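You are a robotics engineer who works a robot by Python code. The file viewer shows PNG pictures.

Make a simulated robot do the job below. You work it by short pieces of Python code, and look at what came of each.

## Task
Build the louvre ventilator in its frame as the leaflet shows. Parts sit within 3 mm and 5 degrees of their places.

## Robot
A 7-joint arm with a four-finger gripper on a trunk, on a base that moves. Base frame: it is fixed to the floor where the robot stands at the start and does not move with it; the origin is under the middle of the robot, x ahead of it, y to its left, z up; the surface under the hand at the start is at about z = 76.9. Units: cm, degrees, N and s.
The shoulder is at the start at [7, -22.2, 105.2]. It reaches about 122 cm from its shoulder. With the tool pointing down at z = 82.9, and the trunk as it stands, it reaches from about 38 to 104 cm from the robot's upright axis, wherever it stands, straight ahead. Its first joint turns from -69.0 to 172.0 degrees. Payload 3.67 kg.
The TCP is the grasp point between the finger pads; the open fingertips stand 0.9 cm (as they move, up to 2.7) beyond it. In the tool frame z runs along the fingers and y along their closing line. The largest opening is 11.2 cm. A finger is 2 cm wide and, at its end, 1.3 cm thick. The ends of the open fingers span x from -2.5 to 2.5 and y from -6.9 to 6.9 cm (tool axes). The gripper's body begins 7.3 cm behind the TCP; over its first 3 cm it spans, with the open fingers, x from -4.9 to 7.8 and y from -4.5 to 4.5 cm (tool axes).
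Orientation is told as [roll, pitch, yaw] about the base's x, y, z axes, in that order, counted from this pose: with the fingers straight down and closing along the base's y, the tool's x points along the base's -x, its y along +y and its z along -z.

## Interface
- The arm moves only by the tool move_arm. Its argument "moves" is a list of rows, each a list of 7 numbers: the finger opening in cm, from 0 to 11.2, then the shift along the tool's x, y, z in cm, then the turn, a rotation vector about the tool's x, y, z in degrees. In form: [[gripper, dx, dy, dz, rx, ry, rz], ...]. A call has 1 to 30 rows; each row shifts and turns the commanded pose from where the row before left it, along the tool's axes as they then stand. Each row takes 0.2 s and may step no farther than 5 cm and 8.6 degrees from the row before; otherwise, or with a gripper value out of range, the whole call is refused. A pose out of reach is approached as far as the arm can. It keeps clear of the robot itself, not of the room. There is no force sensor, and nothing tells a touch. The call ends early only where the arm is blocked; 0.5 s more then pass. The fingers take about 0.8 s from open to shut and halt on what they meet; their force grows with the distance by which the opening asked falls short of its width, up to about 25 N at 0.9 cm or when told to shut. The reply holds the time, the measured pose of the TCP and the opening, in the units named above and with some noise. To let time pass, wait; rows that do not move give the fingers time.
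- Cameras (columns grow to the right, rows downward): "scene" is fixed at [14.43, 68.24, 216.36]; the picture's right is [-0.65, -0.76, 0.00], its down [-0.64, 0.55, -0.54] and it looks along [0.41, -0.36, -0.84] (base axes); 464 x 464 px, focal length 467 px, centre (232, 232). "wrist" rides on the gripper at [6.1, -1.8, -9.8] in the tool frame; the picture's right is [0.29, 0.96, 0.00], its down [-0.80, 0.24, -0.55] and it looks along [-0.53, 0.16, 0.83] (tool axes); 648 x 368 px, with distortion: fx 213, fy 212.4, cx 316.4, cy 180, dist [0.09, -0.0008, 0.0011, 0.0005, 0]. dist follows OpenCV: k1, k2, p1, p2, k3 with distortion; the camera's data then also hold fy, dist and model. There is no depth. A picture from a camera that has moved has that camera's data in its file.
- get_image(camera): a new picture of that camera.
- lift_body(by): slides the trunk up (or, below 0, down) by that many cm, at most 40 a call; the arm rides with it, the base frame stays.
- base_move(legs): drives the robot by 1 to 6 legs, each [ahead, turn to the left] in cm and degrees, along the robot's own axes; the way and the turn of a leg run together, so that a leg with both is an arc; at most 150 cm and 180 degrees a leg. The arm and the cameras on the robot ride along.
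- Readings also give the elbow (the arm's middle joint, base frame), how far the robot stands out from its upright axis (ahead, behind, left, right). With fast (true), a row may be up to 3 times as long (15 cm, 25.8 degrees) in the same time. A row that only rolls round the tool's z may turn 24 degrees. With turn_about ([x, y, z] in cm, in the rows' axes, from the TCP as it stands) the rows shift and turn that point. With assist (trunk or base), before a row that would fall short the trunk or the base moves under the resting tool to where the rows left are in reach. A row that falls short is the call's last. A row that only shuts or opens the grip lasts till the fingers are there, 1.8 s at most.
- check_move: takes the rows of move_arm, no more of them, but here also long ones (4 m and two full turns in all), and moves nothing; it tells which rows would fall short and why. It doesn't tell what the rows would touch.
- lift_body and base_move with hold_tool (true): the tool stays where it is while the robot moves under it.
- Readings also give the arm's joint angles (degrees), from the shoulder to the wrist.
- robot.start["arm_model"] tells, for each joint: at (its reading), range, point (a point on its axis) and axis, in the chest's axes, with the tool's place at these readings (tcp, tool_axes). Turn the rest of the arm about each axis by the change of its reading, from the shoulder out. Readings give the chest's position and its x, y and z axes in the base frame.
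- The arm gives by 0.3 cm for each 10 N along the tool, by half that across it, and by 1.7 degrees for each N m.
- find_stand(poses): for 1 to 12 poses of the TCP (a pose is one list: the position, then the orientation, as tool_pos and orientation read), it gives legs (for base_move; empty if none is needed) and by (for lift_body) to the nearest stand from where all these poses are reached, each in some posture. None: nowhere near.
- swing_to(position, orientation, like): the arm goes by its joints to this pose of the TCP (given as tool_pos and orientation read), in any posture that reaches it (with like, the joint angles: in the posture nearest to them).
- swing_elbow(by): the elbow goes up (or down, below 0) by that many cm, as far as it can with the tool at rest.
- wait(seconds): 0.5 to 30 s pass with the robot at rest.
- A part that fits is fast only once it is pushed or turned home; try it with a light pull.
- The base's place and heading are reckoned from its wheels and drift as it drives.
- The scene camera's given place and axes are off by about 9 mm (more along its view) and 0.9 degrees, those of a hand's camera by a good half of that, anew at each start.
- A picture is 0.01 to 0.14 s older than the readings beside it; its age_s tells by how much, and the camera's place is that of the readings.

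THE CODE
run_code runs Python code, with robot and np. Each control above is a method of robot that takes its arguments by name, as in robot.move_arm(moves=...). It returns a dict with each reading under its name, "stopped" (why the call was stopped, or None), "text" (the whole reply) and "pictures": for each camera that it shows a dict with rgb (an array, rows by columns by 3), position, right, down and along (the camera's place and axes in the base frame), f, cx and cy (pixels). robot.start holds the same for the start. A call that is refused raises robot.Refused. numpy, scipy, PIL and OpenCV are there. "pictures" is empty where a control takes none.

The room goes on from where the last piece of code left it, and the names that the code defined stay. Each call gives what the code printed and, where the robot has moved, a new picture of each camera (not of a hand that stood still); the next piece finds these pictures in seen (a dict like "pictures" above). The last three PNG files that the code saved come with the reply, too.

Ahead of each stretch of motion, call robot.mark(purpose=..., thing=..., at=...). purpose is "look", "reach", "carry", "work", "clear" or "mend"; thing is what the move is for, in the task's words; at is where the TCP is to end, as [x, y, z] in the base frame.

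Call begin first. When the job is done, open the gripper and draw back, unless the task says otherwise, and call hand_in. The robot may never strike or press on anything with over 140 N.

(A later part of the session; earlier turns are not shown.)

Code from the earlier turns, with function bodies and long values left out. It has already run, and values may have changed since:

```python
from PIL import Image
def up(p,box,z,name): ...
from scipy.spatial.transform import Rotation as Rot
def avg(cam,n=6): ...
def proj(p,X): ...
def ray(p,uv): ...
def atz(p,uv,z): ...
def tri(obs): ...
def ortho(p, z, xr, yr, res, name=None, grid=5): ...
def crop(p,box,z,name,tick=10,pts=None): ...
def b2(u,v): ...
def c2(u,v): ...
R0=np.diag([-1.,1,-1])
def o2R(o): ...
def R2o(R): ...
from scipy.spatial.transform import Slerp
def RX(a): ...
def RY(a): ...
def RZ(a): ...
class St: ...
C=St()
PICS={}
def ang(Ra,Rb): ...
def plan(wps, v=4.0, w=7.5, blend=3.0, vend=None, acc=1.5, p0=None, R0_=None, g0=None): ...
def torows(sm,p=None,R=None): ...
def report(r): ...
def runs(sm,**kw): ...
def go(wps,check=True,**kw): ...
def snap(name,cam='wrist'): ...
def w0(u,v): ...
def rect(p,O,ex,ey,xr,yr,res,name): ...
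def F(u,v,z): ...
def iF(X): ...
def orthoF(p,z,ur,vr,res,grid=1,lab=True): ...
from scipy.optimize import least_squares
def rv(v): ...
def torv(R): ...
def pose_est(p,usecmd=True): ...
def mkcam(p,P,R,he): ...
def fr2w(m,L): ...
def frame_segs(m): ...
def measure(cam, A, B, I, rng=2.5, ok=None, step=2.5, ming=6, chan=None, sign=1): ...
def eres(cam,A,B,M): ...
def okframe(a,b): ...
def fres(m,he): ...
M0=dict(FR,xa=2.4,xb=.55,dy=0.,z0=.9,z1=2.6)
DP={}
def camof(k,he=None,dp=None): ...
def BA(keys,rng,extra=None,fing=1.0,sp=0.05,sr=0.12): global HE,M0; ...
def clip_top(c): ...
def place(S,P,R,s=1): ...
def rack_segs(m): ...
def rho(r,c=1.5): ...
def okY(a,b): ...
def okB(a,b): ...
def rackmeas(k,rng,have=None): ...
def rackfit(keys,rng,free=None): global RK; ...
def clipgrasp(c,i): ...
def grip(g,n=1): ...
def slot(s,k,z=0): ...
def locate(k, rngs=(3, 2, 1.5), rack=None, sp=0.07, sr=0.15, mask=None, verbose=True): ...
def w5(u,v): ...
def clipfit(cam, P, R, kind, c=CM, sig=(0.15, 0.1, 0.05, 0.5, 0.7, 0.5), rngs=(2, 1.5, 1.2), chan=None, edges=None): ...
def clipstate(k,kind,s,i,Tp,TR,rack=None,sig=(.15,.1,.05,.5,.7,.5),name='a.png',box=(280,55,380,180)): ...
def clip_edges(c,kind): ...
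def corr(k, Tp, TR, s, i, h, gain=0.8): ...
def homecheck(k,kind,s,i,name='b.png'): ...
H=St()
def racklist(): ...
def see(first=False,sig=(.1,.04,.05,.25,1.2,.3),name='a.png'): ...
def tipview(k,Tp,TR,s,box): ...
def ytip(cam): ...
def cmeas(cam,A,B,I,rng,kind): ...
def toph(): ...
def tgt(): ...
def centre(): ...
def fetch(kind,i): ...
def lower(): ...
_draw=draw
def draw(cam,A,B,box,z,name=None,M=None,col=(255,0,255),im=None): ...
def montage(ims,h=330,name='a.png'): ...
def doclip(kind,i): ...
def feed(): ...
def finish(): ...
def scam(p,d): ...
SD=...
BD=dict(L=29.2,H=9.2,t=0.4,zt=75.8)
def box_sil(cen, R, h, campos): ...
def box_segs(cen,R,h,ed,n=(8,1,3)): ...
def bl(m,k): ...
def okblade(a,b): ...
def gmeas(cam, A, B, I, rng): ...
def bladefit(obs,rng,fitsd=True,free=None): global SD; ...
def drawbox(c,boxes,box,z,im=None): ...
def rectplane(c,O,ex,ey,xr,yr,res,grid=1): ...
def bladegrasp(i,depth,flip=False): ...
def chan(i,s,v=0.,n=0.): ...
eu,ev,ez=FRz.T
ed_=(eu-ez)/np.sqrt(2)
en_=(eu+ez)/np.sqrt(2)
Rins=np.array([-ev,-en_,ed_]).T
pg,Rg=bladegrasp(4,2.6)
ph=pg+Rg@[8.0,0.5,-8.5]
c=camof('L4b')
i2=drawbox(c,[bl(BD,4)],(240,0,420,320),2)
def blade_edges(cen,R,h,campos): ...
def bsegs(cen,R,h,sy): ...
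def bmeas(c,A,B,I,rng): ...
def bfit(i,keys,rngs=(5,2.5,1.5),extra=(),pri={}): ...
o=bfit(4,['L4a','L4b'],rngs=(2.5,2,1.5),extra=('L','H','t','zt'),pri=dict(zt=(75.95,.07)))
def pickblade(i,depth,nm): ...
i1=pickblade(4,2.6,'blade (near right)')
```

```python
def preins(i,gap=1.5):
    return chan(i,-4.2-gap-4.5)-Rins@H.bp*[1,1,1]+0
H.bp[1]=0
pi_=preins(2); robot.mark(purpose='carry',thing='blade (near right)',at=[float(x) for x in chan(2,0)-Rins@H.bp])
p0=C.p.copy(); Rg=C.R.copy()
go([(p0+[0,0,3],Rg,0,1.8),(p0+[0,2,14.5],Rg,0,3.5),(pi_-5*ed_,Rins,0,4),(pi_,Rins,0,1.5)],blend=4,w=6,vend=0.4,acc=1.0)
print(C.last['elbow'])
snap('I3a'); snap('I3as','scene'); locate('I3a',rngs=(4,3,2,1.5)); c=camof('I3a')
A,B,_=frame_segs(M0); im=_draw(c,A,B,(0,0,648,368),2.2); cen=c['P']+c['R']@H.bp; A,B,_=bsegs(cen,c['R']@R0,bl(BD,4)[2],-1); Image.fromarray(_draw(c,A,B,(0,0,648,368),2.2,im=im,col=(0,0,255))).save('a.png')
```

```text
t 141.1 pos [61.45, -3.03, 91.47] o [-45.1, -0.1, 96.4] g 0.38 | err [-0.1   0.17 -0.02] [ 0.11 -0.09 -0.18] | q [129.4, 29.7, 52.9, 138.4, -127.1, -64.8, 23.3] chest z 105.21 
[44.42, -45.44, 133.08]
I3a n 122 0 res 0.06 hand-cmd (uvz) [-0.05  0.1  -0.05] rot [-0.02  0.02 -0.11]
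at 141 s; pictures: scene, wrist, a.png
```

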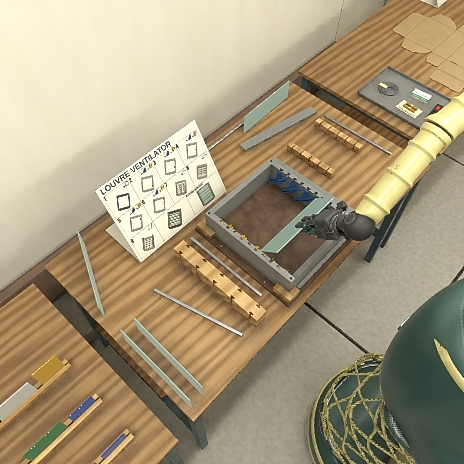

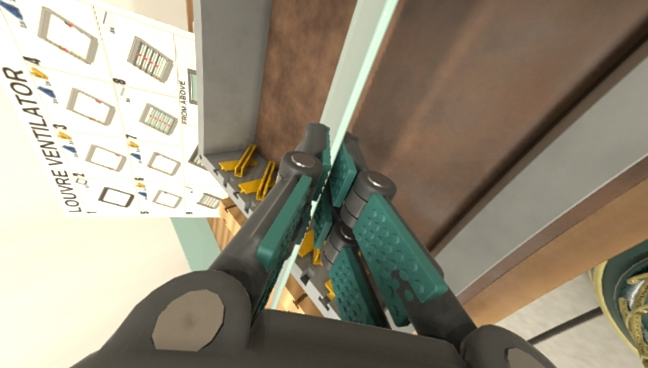

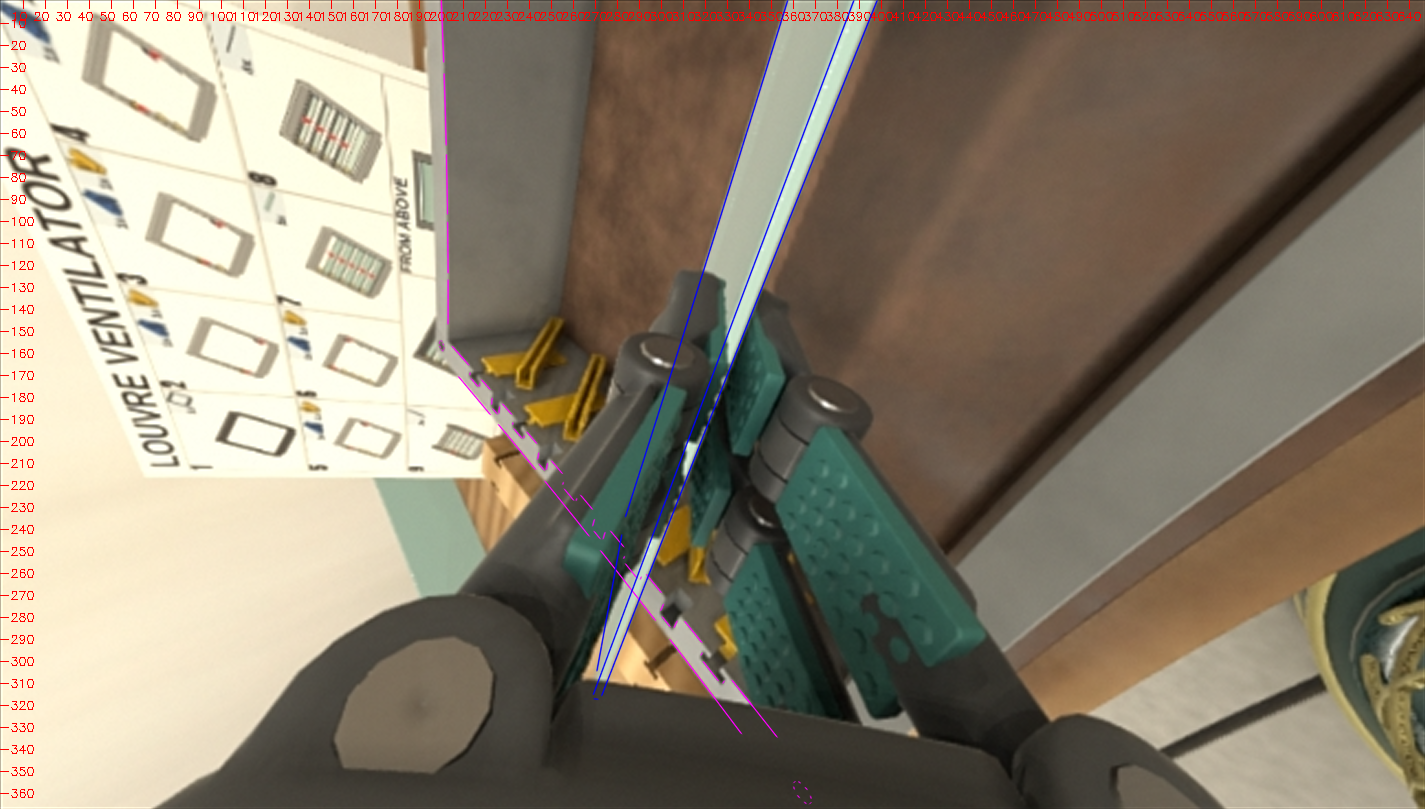

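```python
hB=np.array([BD['L'],0.33,BD['H']])/2
def inhand(k,sk=None,rngs=(3,2,1.5),show=True):
    c=camof(k); d=np.zeros(6); sig=np.array([.06,.1,.05,1.,.15,.6])
    pose=lambda d:(c['P']+c['R']@(H.bp+d[:3]),c['R']@rv(d[3:])@R0)
    for rng in rngs:
        A,B,I=bsegs(*pose(d),hB,-1); j=np.arange(len(A)); bot=(j<30)&(j%3==2)
        M1=measure(c,A,B,I,rng,lambda a,b:a[1]>165 and a[1]>=a[0]+3,chan=[0,.5,.5],ming=4,step=3); M1=M1[(M1[:,0]<30)&~bot[M1[:,0].astype(int)]]
        M1=M1[(M1[:,3]<120)|((M1[:,3]>262)&(M1[:,3]<304)&(M1[:,0]%3==1))]
        M2=measure(c,A,B,I,rng,None,chan=[-.3,.7,.3],ming=3,step=3); M2=M2[bot[M2[:,0].astype(int)]&(M2[:,3]<115)]
        M=np.vstack([M1,M2]); d=least_squares(lambda d:np.r_[rho(eres(c,*bsegs(*pose(d),hB,-1)[:2],M)/.5),d/sig],d,x_scale=.1).x
    P,R=pose(d); A,B,_=bsegs(P,R,hB,-1); r=eres(c,A,B,M)/M[:,6]
    print('  in hand d',d,'res',[(t,int((M[:,0]%3==t).sum()),round(float(np.median(r[M[:,0]%3==t])),2)) for t in (0,1,2) if (M[:,0]%3==t).any()])
    H.bP,H.bR=P,R; H.im=_draw(c,A,B,(250,0,420,320),2,M=M)
    return P,R
def rel(i,P,R):
    Q=np.array([ed_,ev,en_]); o=[Q@(P+R@[e*hB[0],0,-hB[2]]-chan(i,0)) for e in (1,-1)]
    tilt=Q@torv(R@(Rins@R0).T); print('  lower corners (s,v,n)',o[0],o[1],'rot about (s,v,n)',tilt); return np.mean(o,0),tilt
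def scenefit(sk,P,R):
    c=scam(PICS[sk],SD); d=np.zeros(3); pose=lambda d:(P+R@[d[0],0,d[1]],R@RY(d[2]))
    ed=box_sil(P,R,hB,c['position'])
    for rng in (2,1.2):
        A,B,I=box_segs(*pose(d),hB,ed,(8,0,3)); M=measure(c,A,B,I,rng,lambda a,b:a[1]>a[0]+4 and a[1]>110 and b[1]<a[1]-15,chan=[0,.7,.3],ming=5,step=1.5)
        d=least_squares(lambda d:np.r_[rho(eres(c,*box_segs(*pose(d),hB,ed,(8,0,3))[:2],M)/.3),d/1],d).x
    print('  scene: shift along, up, in-plane turn',d,len(M)); u=proj(c,P).astype(int)
    return _draw(c,*box_segs(*pose(d),hB,ed,(8,0,3))[:2],(u[0]-48,u[1]-42,u[0]+48,u[1]+42),7,M=M)
P,R=inhand('I3a'); rel(2,P,R); montage([H.im,scenefit('I3as',P,R)],640)
```

```text
in hand d [ 0.   -0.04 -0.01 -0.06  0.01  0.1 ] res [(0, 17, 0.19), (1, 30, 0.17), (2, 30, 0.01)]
  lower corners (s,v,n) [-5.72 14.66  0.  ] [ -5.77 -14.5   -0.08] rot about (s,v,n) [ 0.16  0.07 -0.11]
  scene: shift along, up, in-plane turn [0.05 0.13 0.03] 88
at 141 s; pictures: a.png
```

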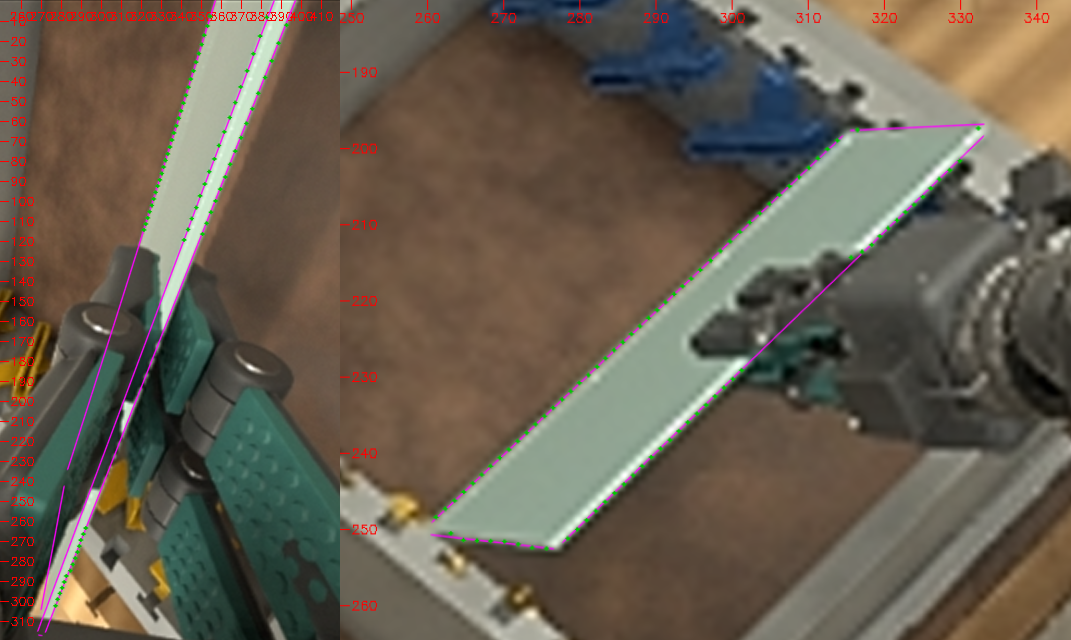

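```python
Q=np.array([ed_,ev,en_])
def cherr(): return Q@(np.array(C.last['tool_pos'])-C.p)
d=-0.09*ev+0.04*en_
go([(C.p+d+0.9*ed_,None,0,0.6),(C.p+d+2.9*ed_,None,0,0.45)],blend=0.2,vend=0.3)
print('err (s,v,n)',cherr()); snap('I3b'); snap('I3bs','scene'); locate('I3b'); P,R=inhand('I3b'); rel(2,P,R); montage([H.im,scenefit('I3bs',P,R)],480)
```

```text
t 142.6 pos [63.61, -3.04, 89.55] o [-45.1, -0.1, 96.5] g 0.38 | err [-0.02  0.02  0.08] [ 0.11 -0.09 -0.08] | q [127.2, 29.1, 51.4, 135.9, -129.8, -63.5, 23.3] chest z 105.21 
err (s,v,n) [-0.07  0.02  0.05]
I3b n 103 0 res 0.06 hand-cmd (uvz) [-0.03  0.02  0.03] rot [ 0.03 -0.03 -0.04]
  in hand d [ 0.   -0.03 -0.02 -0.03  0.02  0.02] res [(0, 17, 0.42), (1, 30, 0.31), (2, 30, 0.01)]
  lower corners (s,v,n) [-2.89 14.51  0.09] [ -2.9  -14.66   0.05] rot about (s,v,n) [ 0.07 -0.   -0.02]
  scene: shift along, up, in-plane turn [0.1  0.14 0.09] 84
at 143 s; pictures: scene, wrist, a.png
```

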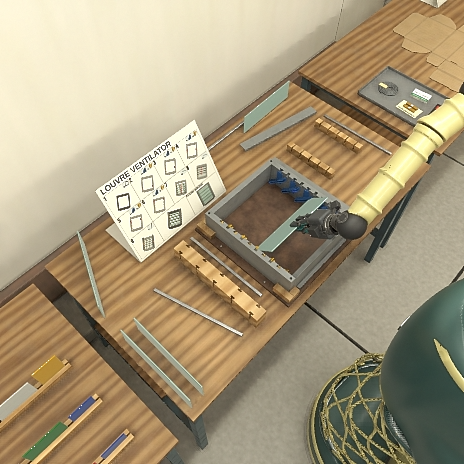

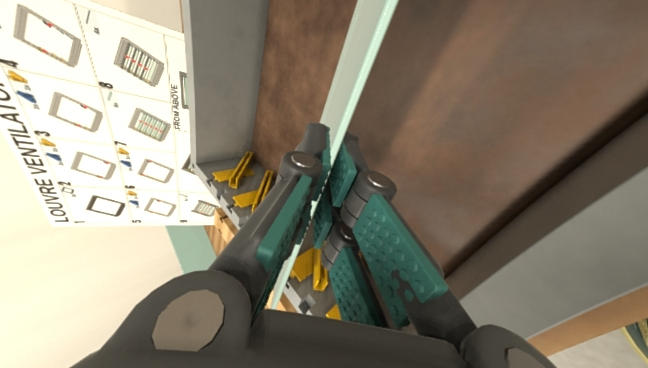

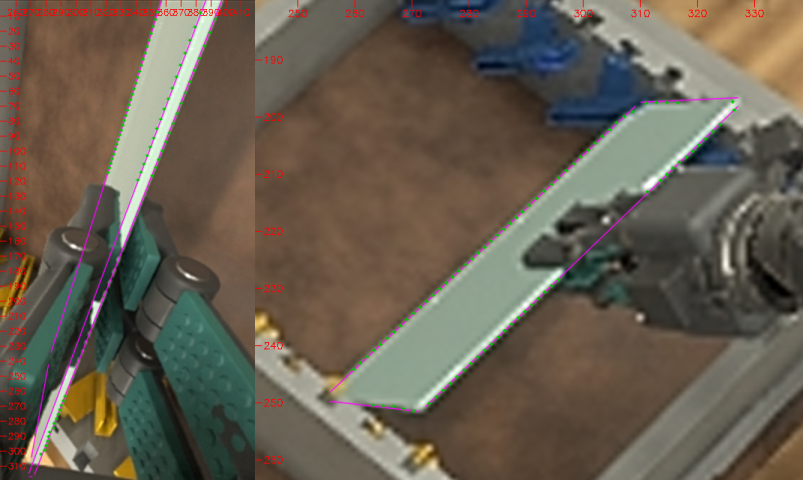

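```python
go([(C.p-0.04*en_+6.0*ed_,None,0,1.3),(C.p-0.04*en_+7.5*ed_,None,0,0.6)],blend=0.1,vend=0.3)
print('err (s,v,n)',cherr()); snap('I3c'); locate('I3c'); P,R=inhand('I3c'); rel(2,P,R); i1=H.im
assert abs(cherr()[0])<0.3
robot.mark(purpose='clear',thing='blade (near right)',at=[float(x) for x in C.p-6*ed_])
grip(1.6)
go([(C.p-7*ed_,None,2.5,2.5)])
snap('I3d'); snap('I3ds','scene'); locate('I3d'); c=camof('I3d')
Rh=Rins@R0; A,B,_=bsegs(chan(2,0),Rh,hB,-1); montage([_draw(c,A,B,(200,0,450,320),2),scenefit('I3ds',chan(2,0),Rh)],640)
```

```text
t 144.6 pos [68.68, -2.46, 84.31] o [-45.1, -0.2, 96.7] g 0.38 | err [-0.19 -0.01  0.17] [ 0.21 -0.08  0.12] | q [121.0, 27.0, 49.1, 129.1, -135.5, -60.8, 23.2] chest z 105.17 
err (s,v,n) [-0.25  0.01 -0.01]
I3c n 95 0 res 0.05 hand-cmd (uvz) [-0.13  0.08  0.11] rot [ 0.09 -0.13  0.15]
  in hand d [-0.   -0.02 -0.02 -0.05  0.01 -0.08] res [(0, 17, 0.41), (1, 29, 0.32), (2, 30, -0.0)]
  lower corners (s,v,n) [ 4.43 14.59 -0.01] [  4.51 -14.57   0.05] rot about (s,v,n) [-0.12 -0.08  0.15]
t 145.3 pos [68.85, -2.47, 84.22] o [-45.1, -0.2, 96.7] g 1.58 | err [-0.02 -0.02  0.08] [ 0.21 -0.08  0.12] | q [120.9, 27.0, 49.1, 128.9, -135.6, -60.7, 23.2] chest z 105.16 
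t 146.4 pos [63.93, -2.98, 89.17] o [-44.9, 0.0, 96.7] g 2.47 | err [-0.02  0.04  0.08] [-0.01  0.1   0.12] | q [126.7, 28.9, 51.1, 135.5, -130.2, -63.2, 23.1] chest z 105.28 
I3d n 104 0 res 0.06 hand-cmd (uvz) [-0.04  0.04 -0.01] rot [-0.13  0.06  0.14]
  scene: shift along, up, in-plane turn [ 1.06  0.15 -0.02] 78
at 146 s; pictures: scene, wrist, a.png
```

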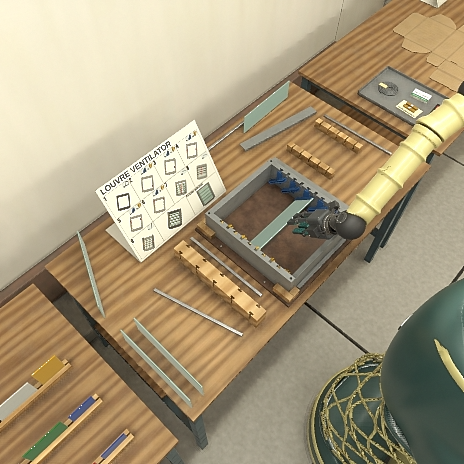

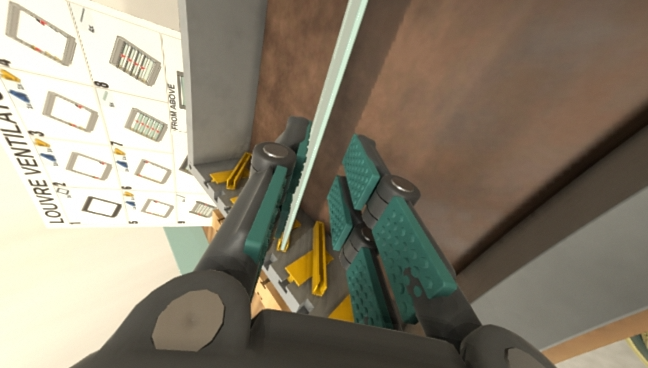

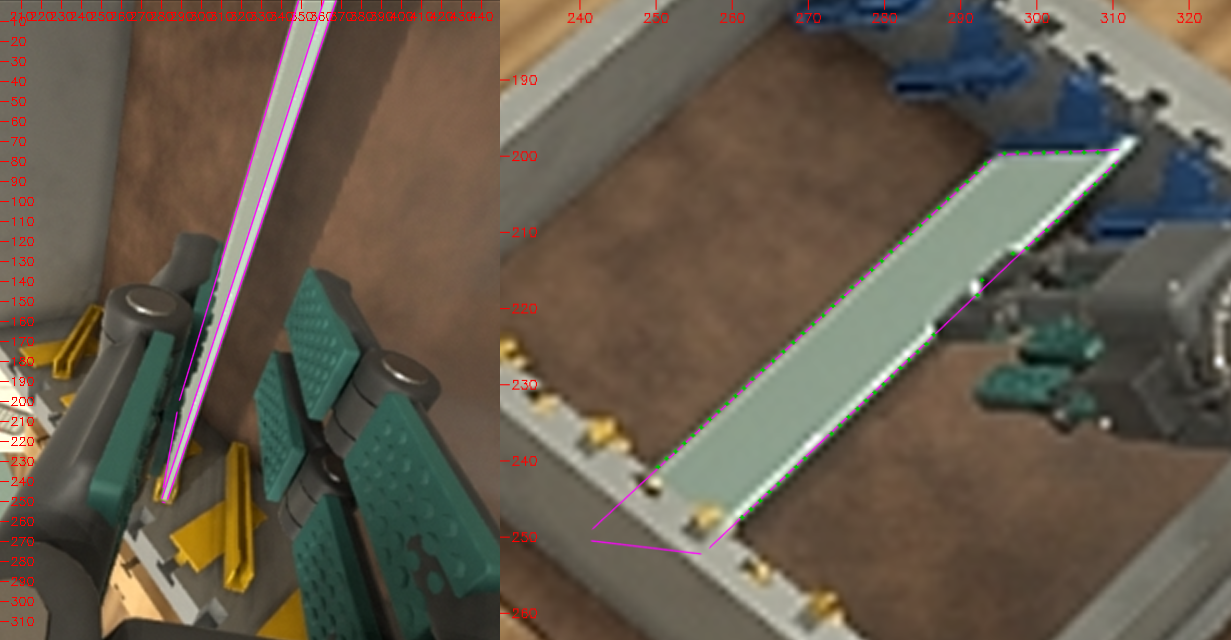

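```python
am=robot.start['arm_model']
def fk(q):
    T=np.eye(4); pts=[]
    for j in range(7):
        p=np.array(am['point'][j]); pts.append(T[:3,:3]@p+T[:3,3])
        Rj=rv(np.array(am['axis'][j])*(q[j]-am['at'][j])); Tj=np.eye(4); Tj[:3,:3]=Rj; Tj[:3,3]=p-Rj@p; T=T@Tj
    return np.array(pts),T[:3,:3]@am['tcp']+T[:3,3],T[:3,:3]@np.array(am['tool_axes']).T
for q4 in (2,10,20,30,130,138,142,144):
    q=list(C.last['joint angles']); q[3]=q4; pts,_,_=fk(q); print(q4,np.linalg.norm(pts[5]-pts[1]).round(1),end='; ')
print()
sh=np.array([7,-22.2,105.2])
for n,p,R in [('pre2',preins(1),Rins),('pre2-3',preins(1)-3*ed_,Rins),('pre1',preins(0)-1*ed_,Rins),('pre1-3',preins(0)-4*ed_,Rins),('BL1',*bladegrasp(1,2.6)),('BL2',*bladegrasp(2,1.6))]:
    w=p-22.15*R[:,2]; print(n,w,[round(float(np.linalg.norm(w-sh-[0,0,dz])),1) for dz in (-30,-20,0,15,20,25,30,34)])
L=lambda p,R:[float(x) for x in p]+[float(x) for x in R2o(R)]
print(robot.find_stand(poses=[L(preins(1)-3*ed_,Rins),L(preins(0)-3*ed_,Rins),L(chan(0,-6),Rins),L(*bladegrasp(1,2.6)),L(*bladegrasp(2,1.6))])['text'])
print(robot.find_stand(poses=[L(preins(1)-3*ed_,Rins),L(*bladegrasp(1,2.6))])['text'])
```

```text
2 100.1; 10 100.3; 20 99.8; 30 98.5; 130 49.0; 138 42.8; 142 39.7; 144 38.1; 
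pre2 [ 39.84  -5.71 107.16] [48.7, 42.8, 36.8, 39.0, 40.9, 43.4, 46.2, 48.8]
pre2-3 [ 37.73  -5.95 109.28] [48.7, 42.3, 35.0, 36.4, 38.2, 40.6, 43.4, 45.9]
pre1 [ 32.98  -6.5  107.87] [44.6, 37.9, 30.5, 32.8, 35.0, 37.7, 40.8, 43.6]
pre1-3 [ 30.87  -6.74 109.99] [44.9, 37.7, 28.8, 30.2, 32.3, 34.9, 38.0, 40.8]
BL1 [ 58.78  54.7  107.13] [98.1, 95.3, 92.7, 93.6, 94.5, 95.5, 96.9, 98.1]
BL2 [ 58.39  59.54 108.13] [102.0, 99.2, 96.6, 97.3, 98.0, 99.0, 100.3, 101.4]
legs: [[0.0, -78.7], [-38.24, 0.0], [0.0, 78.7]]
by: 0.0
legs: [[0.0, -71.6], [-23.72, 0.0], [0.0, 71.6]]
by: 0.0
at 146 s; pictures: scene, wrist
```

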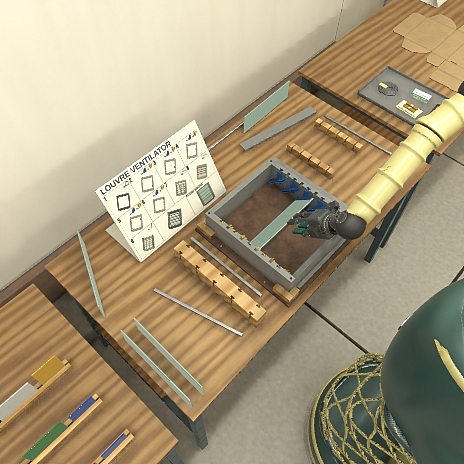

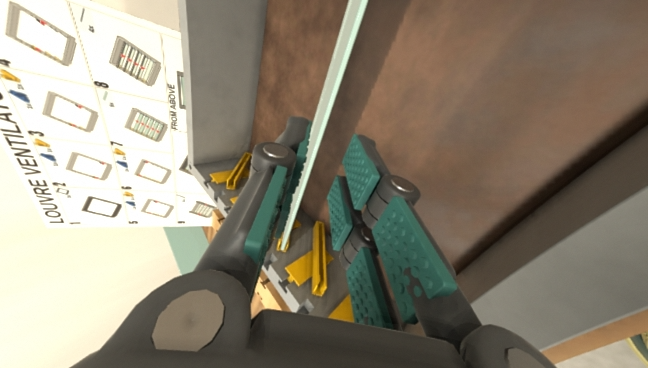

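```python
def checkseq(wps,shift=(0,0,0),n=30):
    sm=plan([(np.array(w[0])-shift,)+tuple(w[1:]) for w in wps]); k=int(np.ceil(len(sm)/n))
    return robot.check_move(moves=torows(sm[::-1][::k][::-1]))['text']
Rt=RZ(6.05)@R0
for sy in (49,54):
    sh=np.array([0,sy,0]); start=[(C.p-4*ed_+sh,None),(np.array([52,4,103])+sh,Rt)]
    for i,sl,dep in ((1,1,2.6),(2,0,1.6),(3,4,2.6)):
        pg,Rg=bladegrasp(i,dep)
        print(sy,i,checkseq(start+[(pg+Rg@[8,0,-8.5],Rg),(pg,Rg),(pg+[0,0,14],Rg),(preins(sl)-4*ed_,Rins),(chan(sl,-5),Rins),(chan(sl,-14),Rins)],sh))
```

```text
49 1 every row is in reach
49 2 would fall short: row 17, 18, 19, 20, 21, 22, 23, 24 (row 17: joint 4 at its end (1 is at the shoulder); short by 3.5 cm and 5.0 degrees; another posture of the arm reaches the last pose; with assist the robot looks for a place from which the rows are in reach)
49 3 every row is in reach
54 1 every row is in reach
54 2 would fall short: row 17, 18, 19, 20, 21 (row 17: joint 4 at its end (1 is at the shoulder); short by 2.5 cm and 4.0 degrees; another posture of the arm reaches the last pose; with assist the robot looks for a place from which the rows are in reach)
54 3 every row is in reach
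at 146 s; pictures: scene, wrist
```

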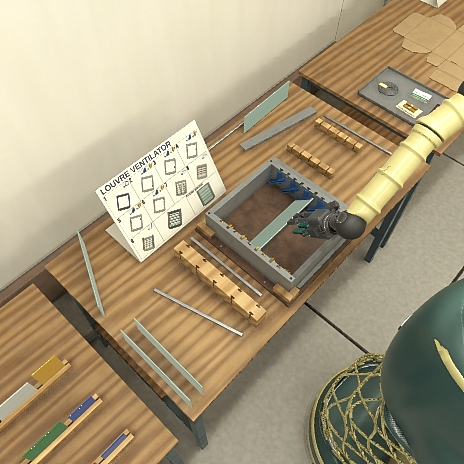

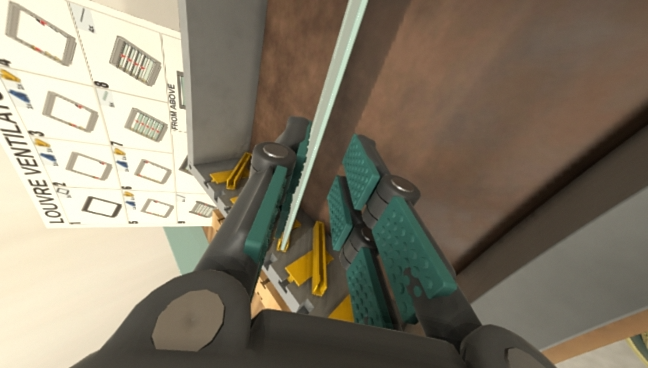

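```python
def Rmix(Ra,Rb,t): return Slerp([0,1],Rot.from_matrix([Ra,Rb]))(t).as_matrix()
for sx,sy in ((0,50),(-2,50),(0,53)):
    sh=np.array([sx,sy,0]); start=[(C.p-4*ed_+sh,None),(np.array([52,4,103])+sh,Rt)]
    for i,sl,dep in ((2,0,1.6),(3,4,2.6)):
        pg,Rg=bladegrasp(i,dep); pi_=preins(sl)-(2.6-dep)*ed_
        print(sx,sy,i,checkseq(start+[(pg,Rg),(pg+[0,0,14],Rg),(np.array([65,18,99]),Rmix(Rg,Rins,.55)),(pi_+[0,0,3],Rins),(pi_,Rins),(chan(sl,-9),Rins),(chan(sl,-13),Rins),(np.array([68,20,99]),Rmix(Rg,Rins,.55))],sh))
```

```text
0 50 2 every row is in reach
0 50 3 every row is in reach
-2 50 2 every row is in reach
-2 50 3 every row is in reach
0 53 2 every row is in reach
0 53 3 every row is in reach
at 146 s; pictures: scene, wrist
```

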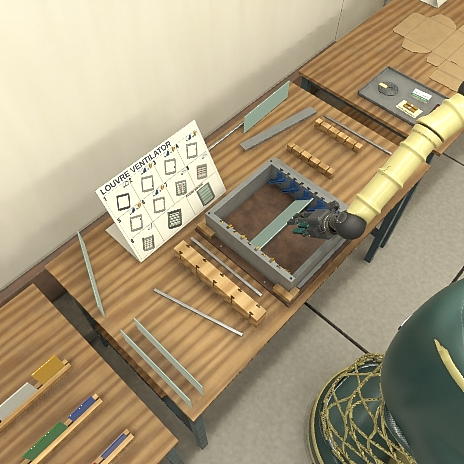

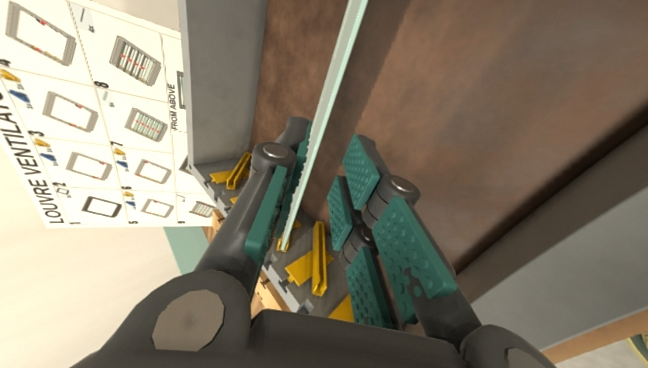

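```python
G=St(); G.R=np.eye(3); G.t=np.zeros(3)   # true = G.R @ reckoned + G.t
def toW(r):
    r=dict(r)
    r['tool_pos']=[round(float(x),2) for x in G.R@np.array(r['tool_pos'])+G.t]; r['orientation']=[round(float(x),2) for x in R2o(G.R@o2R(r['orientation']))]
    r['elbow']=np.round(G.R@np.array(r['elbow'])+G.t,1); return r
_report=report
def report(r): C.raw=r; _report(toW(r))
def runs(sm,**kw):
    for i in range(0,len(sm),30):
        ch=sm[i:i+30]; r=robot.move_arm(moves=torows(ch),**kw)
        C.p,C.R,C.g=ch[-1][0].copy(),ch[-1][1].copy(),ch[-1][2]; report(r)
        if r['stopped']:
            print(r['text']); C.p=np.array(C.last['tool_pos']); C.R=o2R(C.last['orientation']); raise RuntimeError('stopped')
    return C.last
_snap=snap
def snap(name,cam='wrist'):
    p=_snap(name,cam); DP.pop(name,None)
    if cam=='wrist':
        p['position']=G.R@p['position']+G.t
        for k in ('right','down','along'): p[k]=G.R@p[k]
    return p
def drive(legs):
    b0=np.array(C.raw['robot x, y, heading']); r=robot.base_move(legs=legs); b1=np.array(r['robot x, y, heading']); print(r['stopped'],b0,b1,r['stands out'])
    Rm=RZ(b1[2]-b0[2]); p=G.R.T@(C.p-G.t); p=Rm@(p-[b0[0],b0[1],0])+[b1[0],b1[1],0]
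    C.p=G.R@p+G.t; C.R=Rm@C.R; report(r); return r
def reanchor(k,Ptrue,Rtrue):
    # planar correction so that command and readings both agree with the pose found in picture k
    p=PICS[k]
    a=torv(Rtrue@p['cR'].T)[2]; Rm=RZ(a); t=Ptrue-Rm@p['cp']; t[2]=0; C.p=Rm@C.p+t; C.R=Rm@C.R
    P1,R1=pose_est(p,usecmd=False); a2=torv(Rtrue@R1.T)[2]; Rm2=RZ(a2); t2=Ptrue-Rm2@P1; t2[2]=0; G.R=Rm2@G.R; G.t=Rm2@G.t+t2
    print('  reanchor: shift at hand',np.round(Ptrue-p['cp'],2)[:2],'yaw',round(a,2),'| G yaw',round(torv(G.R)[2],2),G.t)
    C.last=toW(C.raw); snap(k)
C.raw=C.last
pg,Rg=bladegrasp(1,2.6); robot.mark(purpose='reach',thing='blade (near left)',at=[float(x) for x in pg])
go([(C.p-3*ed_+[0,0,2],Rins,3),(np.array([52,1,103]),Rt,6)],blend=3,w=8)
drive([[0,90],[51,0],[0,-90]])
snap('P1'); snap('P1s','scene'); c=camof('P1'); A,B,_=frame_segs(M0)
im=_draw(c,A,B,(0,0,648,368),2.2); Image.fromarray(drawbox(c,[bl(BD,i) for i in (1,2,3)],(0,0,648,368),2.2,im)).save('a.png')
```

```text
t 150.2 pos [51.89, 1.05, 103.02] o [-0.0, -0.2, 5.8] g 5.98 | err [-0.11  0.05  0.02] [ 0.02 -0.2  -0.25] | q [134.0, 29.2, 68.5, 123.1, -56.2, -73.2, 75.5] chest z 105.29 
None [ 0.    0.17 -0.1 ] [-0.57 51.15  0.4 ] [56.9, 28.0, 30.0, 53.2]
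t 160.9 pos [51.23, 52.19, 103.01] o [-0.1, 0.1, 6.1] g 5.98 | err [-0.19 -0.24  0.01] [-0.11  0.09 -0.45] | q [133.8, 29.2, 68.8, 122.9, -56.0, -73.7, 75.6] chest z 105.18
at 161 s; pictures: scene, wrist, a.png
```

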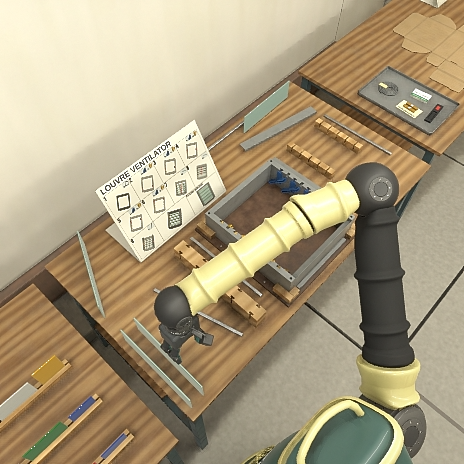

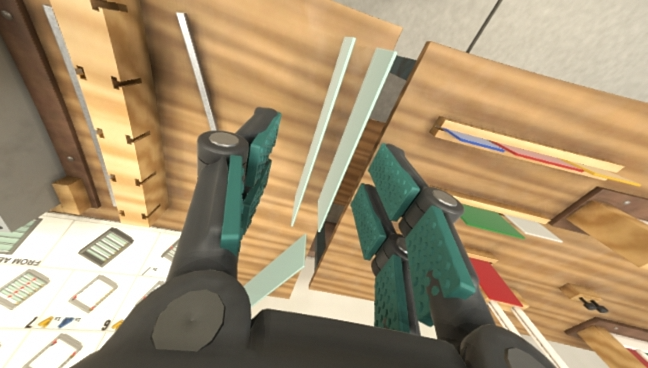

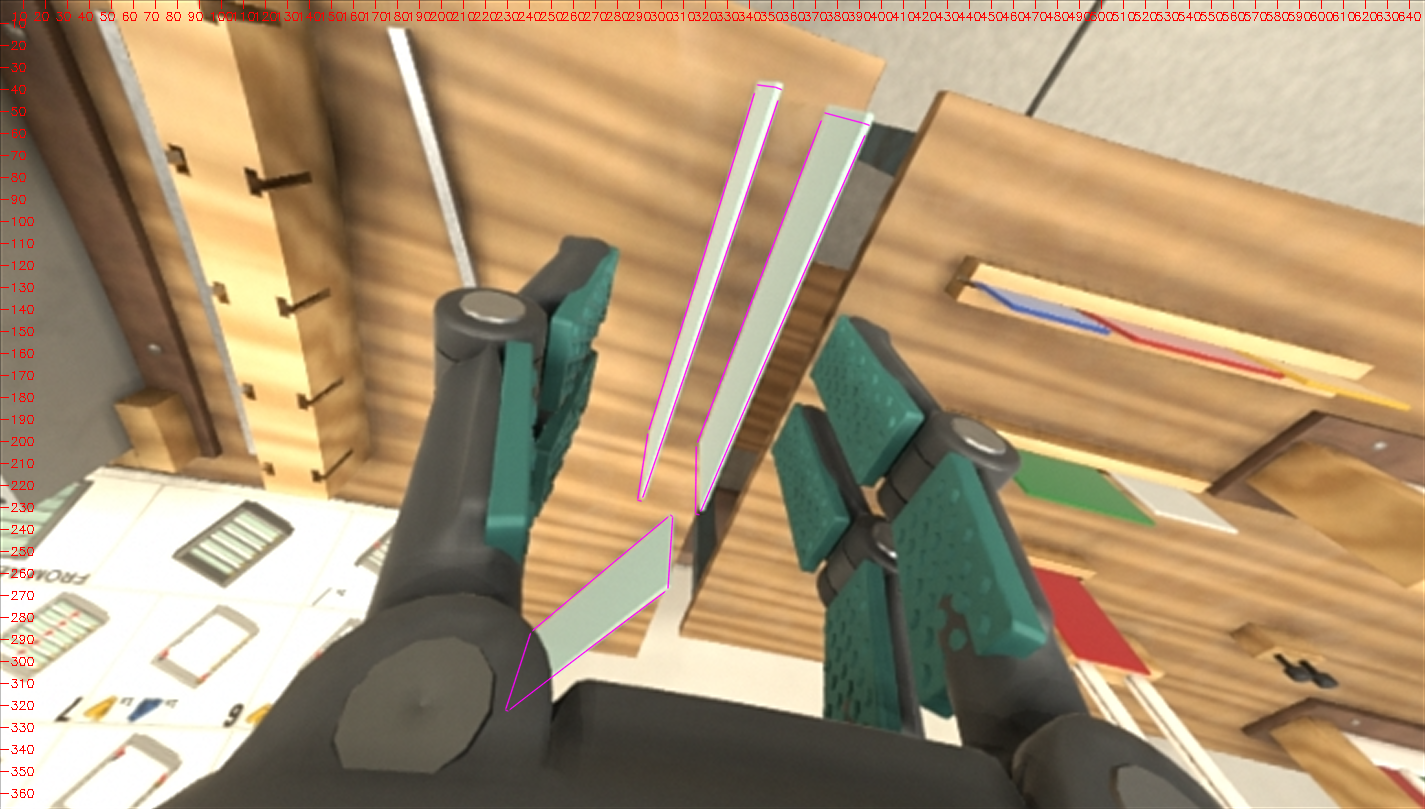

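```python
def locate_blades(k,ids,rngs=(4,2.5,1.5),sp=(1,1,.05),sr=(.12,.12,1)):
    for rng in rngs:
        c=camof(k); Ms=[]
        for i in ids:
            cen,R,h=bl(BD,i); A,B,I=bsegs(cen,R,h,np.sign((R.T@(c['position']-cen))[1])); Ms.append((A,B,bmeas(c,A,B,I,rng)))
        f=lambda d:np.concatenate([rho(eres(camof(k,None,d),A,B,M)/.4) for A,B,M in Ms]+[d[:3]/sp,d[3:]/sr])
        DP[k]=least_squares(f,DP.get(k,np.zeros(6)),x_scale=.1).x
    print(k,DP[k],[len(m[2]) for m in Ms]); return camof(k)
BD['L']=29.2
c=locate_blades('P1',[1,3]); reanchor('P1',c['P'],c['R']); locate_blades('P1',[1,3],sp=(.1,.1,.05),sr=(.12,.12,.15))
o1=bfit(1,['P1'],rngs=(3,2,1.5)); o2=bfit(2,['P1'],rngs=(5,3,2,1.5))
montage([_draw(*o1[0][:3],(335,28,370,68),13,M=o1[0][3]),_draw(*o2[0][:3],(368,40,403,80),13,M=o2[0][3]),drawbox(o1[0][0],[bl(BD,i) for i in (1,2,3)],(280,190,330,275),8)],520)
```

```text
P1 [ 0.11 -0.03  0.08 -0.   -0.27 -0.34] [121, 56]
  reanchor: shift at hand [ 0.05 -0.13] yaw -0.59 | G yaw -0.1 [0.08 0.16 0.  ]
P1 [ 0.02  0.01  0.06 -0.01 -0.26  0.01] [121, 55]
{'x1': 58.787, 'y1': 54.701, 'a1': 6.02}
   [(0, 59, 0.31), (1, 60, 0.29), (3, 1, -0.04), (5, 1, -0.01)]
{'x2': 58.177, 'y2': 59.564, 'a2': 6.698}
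   [(0, 58, 0.35), (1, 58, 0.34), (2, 2, 0.09), (3, 1, 0.25), (4, 1, 0.16), (5, 1, 0.11), (6, 1, -0.46)]
at 161 s; pictures: a.png
```

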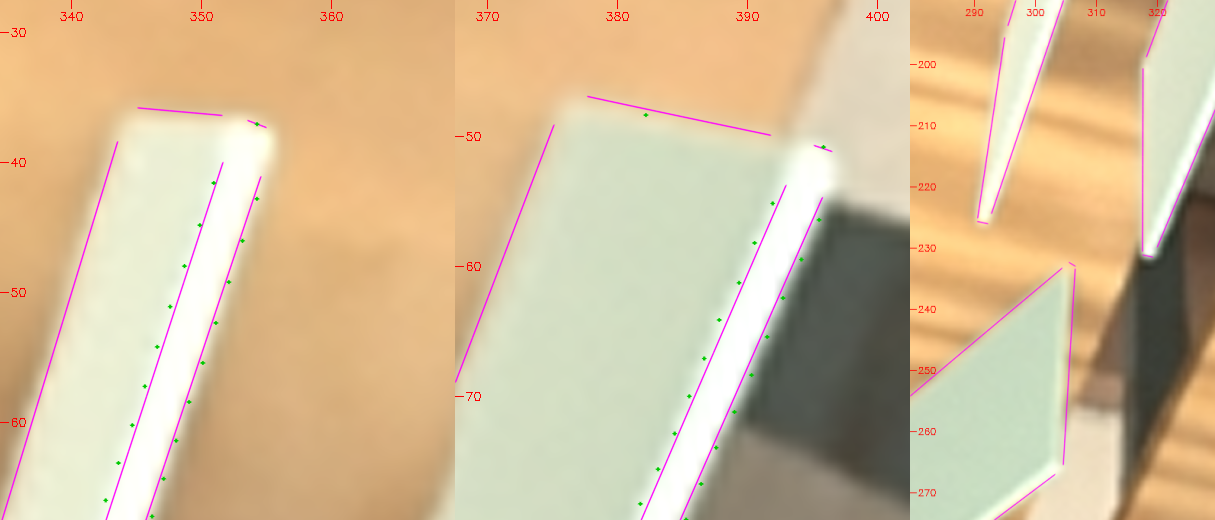

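```python
def pickblade(i,depth,nm,op=2.4):
    pg,Rg=bladegrasp(i,depth); robot.mark(purpose='reach',thing=nm,at=[float(x) for x in pg]); H.nm=nm
    go([(pg+[0,0,depth+2.5],Rg,op,3.5),(pg,Rg,op,1.5)],blend=2.0,vend=0.4)
    k='L%dg'%i; snap(k); c=camof(k); cen,Rb,h=bl(BD,i)
    H.bp=c['R'].T@(cen-c['P']); print('blade centre in hand',H.bp,'yaw',torv(c['R'].T@Rb@R0))
    A,B,I=bsegs(cen,Rb,h,np.sign((Rb.T@(c['position']-cen))[1])); M=bmeas(c,A,B,I,6); r=eres(c,A,B,M)/M[:,6]
    rr=[round(float(np.median(r[M[:,0]%3==t])),2) for t in (0,1) if (M[:,0]%3==t).any()]; print('edge residual px',rr)
    H.im0=_draw(c,A,B,(260,0,420,320),2); assert abs(rr[0]-rr[-1])/2<4.5
    r=grip(0.0); assert 0.25<r['gripper_width']<0.5; H.bp[1]=0
def look_ins(sl,tag):
    snap(tag); snap(tag+'s','scene'); locate(tag,rngs=(4,3,2,1.5),sp=0.15,sr=0.2); P,R=inhand(tag); H.rel=rel(sl,P,R); H.k=tag
    montage([H.im,scenefit(tag+'s',P,R)],480)
pickblade(1,2.6,'blade (near left)')
pi_=preins(1); robot.mark(purpose='carry',thing=H.nm,at=[float(x) for x in chan(1,0)-Rins@H.bp]); p0=C.p.copy(); Rg=C.R.copy()
go([(p0+[0,0,3],Rg,0,1.8),(p0+[0,0,14.5],Rg,0,3.5),(np.array([66,20,99]),Rmix(Rg,Rins,.6),0,4.5),(pi_-4*ed_+[1,0,1],Rins,0,3.5),(pi_,Rins,0,1.3)],blend=4,w=6,vend=0.4,acc=1.0)
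print(C.last['elbow']); look_ins(1,'I2a')
```

```text
t 163.3 pos [58.83, 54.65, 85.01] o [-0.3, 0.3, 6.1] g 2.4 | err [ 0.04 -0.05  0.03] [-0.33  0.27  0.08] | q [120.6, 22.0, 58.8, 117.5, -70.7, -62.3, 76.9] chest z 105.1 
blade centre in hand [-0.    0.03  4.52] yaw [-0.09 -0.15  0.02]
edge residual px [-1.72, 1.46]
t 163.8 pos [58.86, 54.61, 85.0] o [-0.2, 0.3, 6.1] g 0.39 | err [ 0.07 -0.09  0.02] [-0.23  0.28  0.08] | q [120.6, 22.1, 58.8, 117.5, -70.7, -62.3, 76.9] chest z 105.1 
t 170.0 pos [55.53, -4.08, 91.59] o [-44.6, 0.2, 96.5] g 0.39 | err [ 0.13 -0.11  0.1 ] [-0.24  0.37 -0.08] | q [142.0, 113.6, 53.9, 131.2, -108.4, -69.0, -73.4] chest z 105.2 
[ -2.6 -20.   89.7]
I2a n 123 0 res 0.06 hand-cmd (uvz) [ 0.22 -0.23 -0.03] rot [-0.14  0.24 -0.18]
  in hand d [-0.   -0.08 -0.01  1.18  0.02 -0.  ] res [(0, 16, 0.37), (1, 31, 0.3), (2, 30, 0.02)]
  lower corners (s,v,n) [-5.51 14.32  0.27] [ -5.64 -14.85   0.25] rot about (s,v,n) [ 0.03 -0.94 -0.25]
  scene: shift along, up, in-plane turn [-0.16  0.13 -0.41] 87
at 170 s; pictures: scene, wrist, a.png
```

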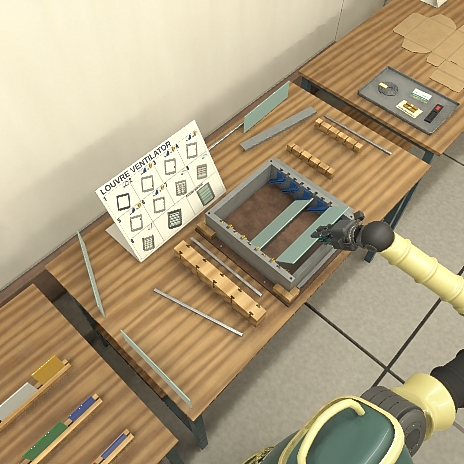

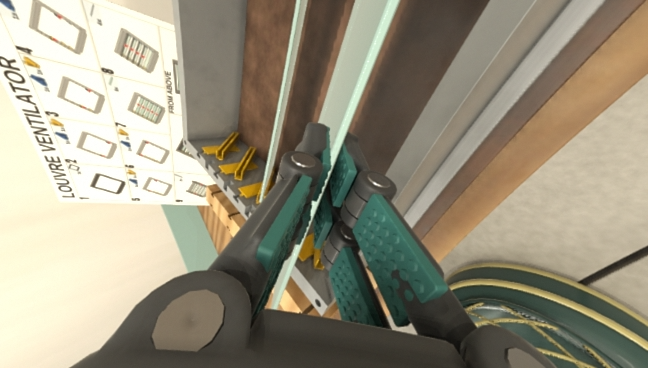

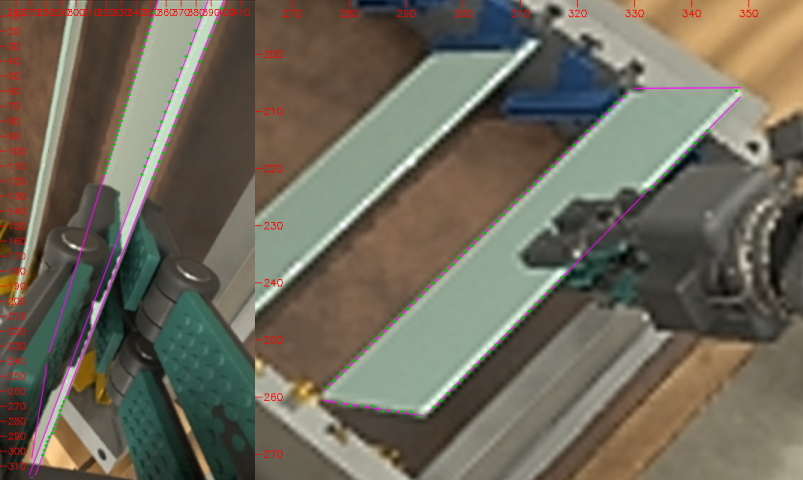

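```python
def scenefit(sk,P,R):
    c=scam(PICS[sk],SD); d=np.zeros(3); pose=lambda d:(P+R@[d[0],0,d[1]],R@RY(d[2]))
    ed=box_sil(P,R,hB,c['position'])
    for rng in (2,1.2):
        A,B,I=box_segs(*pose(d),hB,ed,(8,0,3)); M=measure(c,A,B,I,rng,lambda a,b:a[1]>a[0]+4 and a[1]>110 and b[1]<a[1]-15,chan=[0,.7,.3],ming=5,step=1.5)
        d=least_squares(lambda d:np.r_[rho(eres(c,*box_segs(*pose(d),hB,ed,(8,0,3))[:2],M)/.3),d/1],d).x
    H.sc=d; print('  scene: shift along, up, in-plane turn',d,len(M)); u=proj(c,P).astype(int)
    return _draw(c,*box_segs(*pose(d),hB,ed,(8,0,3))[:2],(u[0]-48,u[1]-42,u[0]+48,u[1]+42),7,M=M)
def align(sl,s_to,dv_scene,turn=None,speed=0.6):
    m,t=H.rel; E=chan(sl,m[0],m[1],m[2]); w=np.array([t[0],t[1],t[2]-(turn or 0)]); w=np.where(np.abs(w)>0.3,w,0)
    dR=rv(-Q.T@w); Et=chan(sl,s_to,-dv_scene,0.02); print('  align rot',-w,'shift',Q@(Et-E))
    return Et+dR@(C.p-E),dR@C.R
p,R=align(1,-4.75,-0.17,-0.41)
go([(p,R,0,0.5)],vend=0.3); look_ins(1,'I2b')
```

```text
align rot [-0.    0.94 -0.  ] shift [ 0.83  0.43 -0.24]
t 170.7 pos [55.85, -3.5, 90.81] o [-43.8, 0.1, 96.5] g 0.39 | err [-0.02 -0.02 -0.04] [-0.13  0.24 -0.08] | q [141.7, 112.4, 52.8, 131.2, -108.8, -68.7, -72.2] chest z 105.21 
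I2b n 122 0 res 0.06 hand-cmd (uvz) [ 0.13 -0.17  0.03] rot [-0.26  0.07 -0.2 ]
  in hand d [-0.   -0.07 -0.02  1.16  0.02 -0.01] res [(0, 16, 0.41), (1, 31, 0.34), (2, 30, 0.02)]
  lower corners (s,v,n) [-4.77 14.79  0.02] [ -4.94 -14.37   0.04] rot about (s,v,n) [-0.05 -0.14 -0.34]
  scene: shift along, up, in-plane turn [-0.15  0.06 -0.4 ] 84
at 171 s; pictures: scene, wrist, a.png
```

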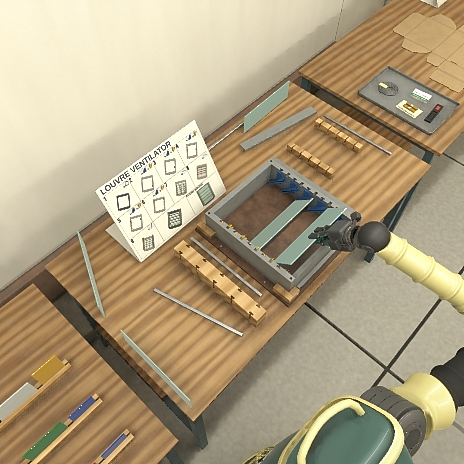

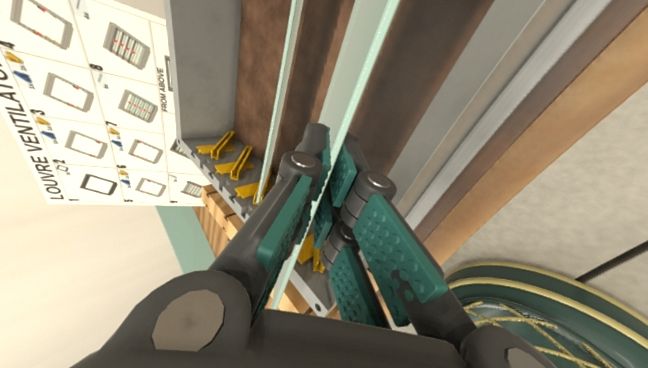

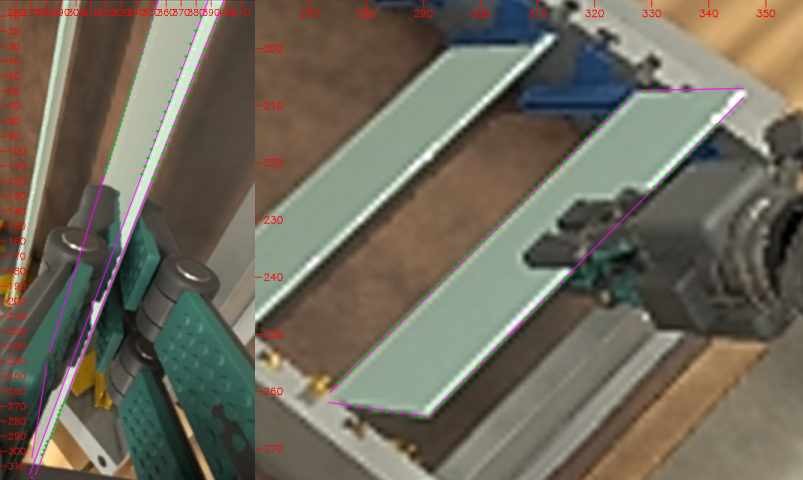

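```python
def feedblade(sl,tag,s_end=4.58,dv=0.):
    s0=H.rel[0][0]; e0=cherr()
    go([(C.p+dv*ev+(-3.1-s0)*ed_,None,0,0.4)],vend=0.3); e=cherr(); print('err',e0,e)
    snap(tag); locate(tag,sp=.15,sr=.2); P,R=inhand(tag); m,t=rel(sl,P,R); H.rel=(m,t)
    assert e[0]-e0[0]>-0.3 and m[0]>-3.4
    go([(C.p+(s_end-1.2-m[0])*ed_,None,0,1.3),(C.p+(s_end-m[0])*ed_,None,0,0.6)],blend=0.1,vend=0.3); print('err',cherr())
    snap(tag+'2'); locate(tag+'2',sp=.15,sr=.2); P,R=inhand(tag+'2'); rel(sl,P,R)
    assert cherr()[0]-e0[0]>-0.45
def bladehome(sl,tag):
    snap(tag); snap(tag+'s','scene'); locate(tag,sp=.15,sr=.2); c=camof(tag); Rh=Rins@R0
    A,B,_=bsegs(chan(sl,0),Rh,hB,-1); montage([_draw(c,A,B,(200,0,450,320),2),scenefit(tag+'s',chan(sl,0),Rh)],480)
feedblade(1,'I2c',dv=-0.02)
robot.mark(purpose='clear',thing=H.nm,at=[float(x) for x in C.p-6*ed_])
grip(1.6)
go([(C.p-6*ed_,None,2.5,2.5)]); bladehome(1,'I2d')
```

```text
t 172.2 pos [57.14, -3.38, 89.61] o [-44.0, 0.1, 96.3] g 0.39 | err [ 0.04 -0.03  0.  ] [-0.11  0.04 -0.28] | q [142.8, 111.7, 49.4, 130.2, -110.5, -66.7, -71.7] chest z 105.47 
err [ 0.01 -0.02 -0.04] [ 0.02 -0.03  0.03]
I2c n 119 0 res 0.05 hand-cmd (uvz) [ 0.2  -0.14 -0.04] rot [-0.15  0.16 -0.21]
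  in hand d [-0.   -0.05 -0.02  0.92  0.02 -0.08] res [(0, 16, 0.51), (1, 31, 0.35), (2, 30, 0.03)]
  lower corners (s,v,n) [-2.93 14.81 -0.03] [ -3.07 -14.35  -0.02] rot about (s,v,n) [-0.04  0.19 -0.27]
t 174.2 pos [62.51, -2.82, 84.37] o [-44.0, 0.1, 96.3] g 0.39 | err [ 0.08 -0.08  0.12] [-0.11  0.04 -0.28] | q [142.0, 104.3, 39.1, 125.1, -115.5, -55.5, -66.3] chest z 105.47 
err [-0.04 -0.09  0.14]
I2c2 n 92 0 res 0.05 hand-cmd (uvz) [ 0.34 -0.15 -0.03] rot [-0.19  0.18 -0.2 ]
  in hand d [-0.   -0.04 -0.02  0.94  0.01 -0.17] res [(0, 16, 0.54), (1, 31, 0.27), (2, 30, 0.01)]
  lower corners (s,v,n) [ 4.74 14.8   0.03] [  4.59 -14.37   0.12] rot about (s,v,n) [-0.16  0.18 -0.28]
t 175.0 pos [62.52, -2.8, 84.39] o [-44.0, 0.1, 96.3] g 1.61 | err [ 0.09 -0.06  0.14] [-0.11  0.04 -0.28] | q [142.0, 104.3, 39.1, 125.0, -115.4, -55.5, -66.4] chest z 105.47 
t 176.2 pos [58.31, -3.35, 88.58] o [-44.0, -0.1, 96.5] g 2.5 | err [ 0.1  -0.13  0.09] [ 0.09  0.07 -0.08] | q [142.4, 110.4, 47.5, 129.2, -111.5, -64.4, -70.9] chest z 105.43 
I2d n 119 0 res 0.05 hand-cmd (uvz) [ 0.17 -0.16  0.06] rot [-0.11 -0.02 -0.2 ]
  scene: shift along, up, in-plane turn [ 0.16  0.18 -0.04] 76
at 176 s; pictures: scene, wrist, a.png
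```

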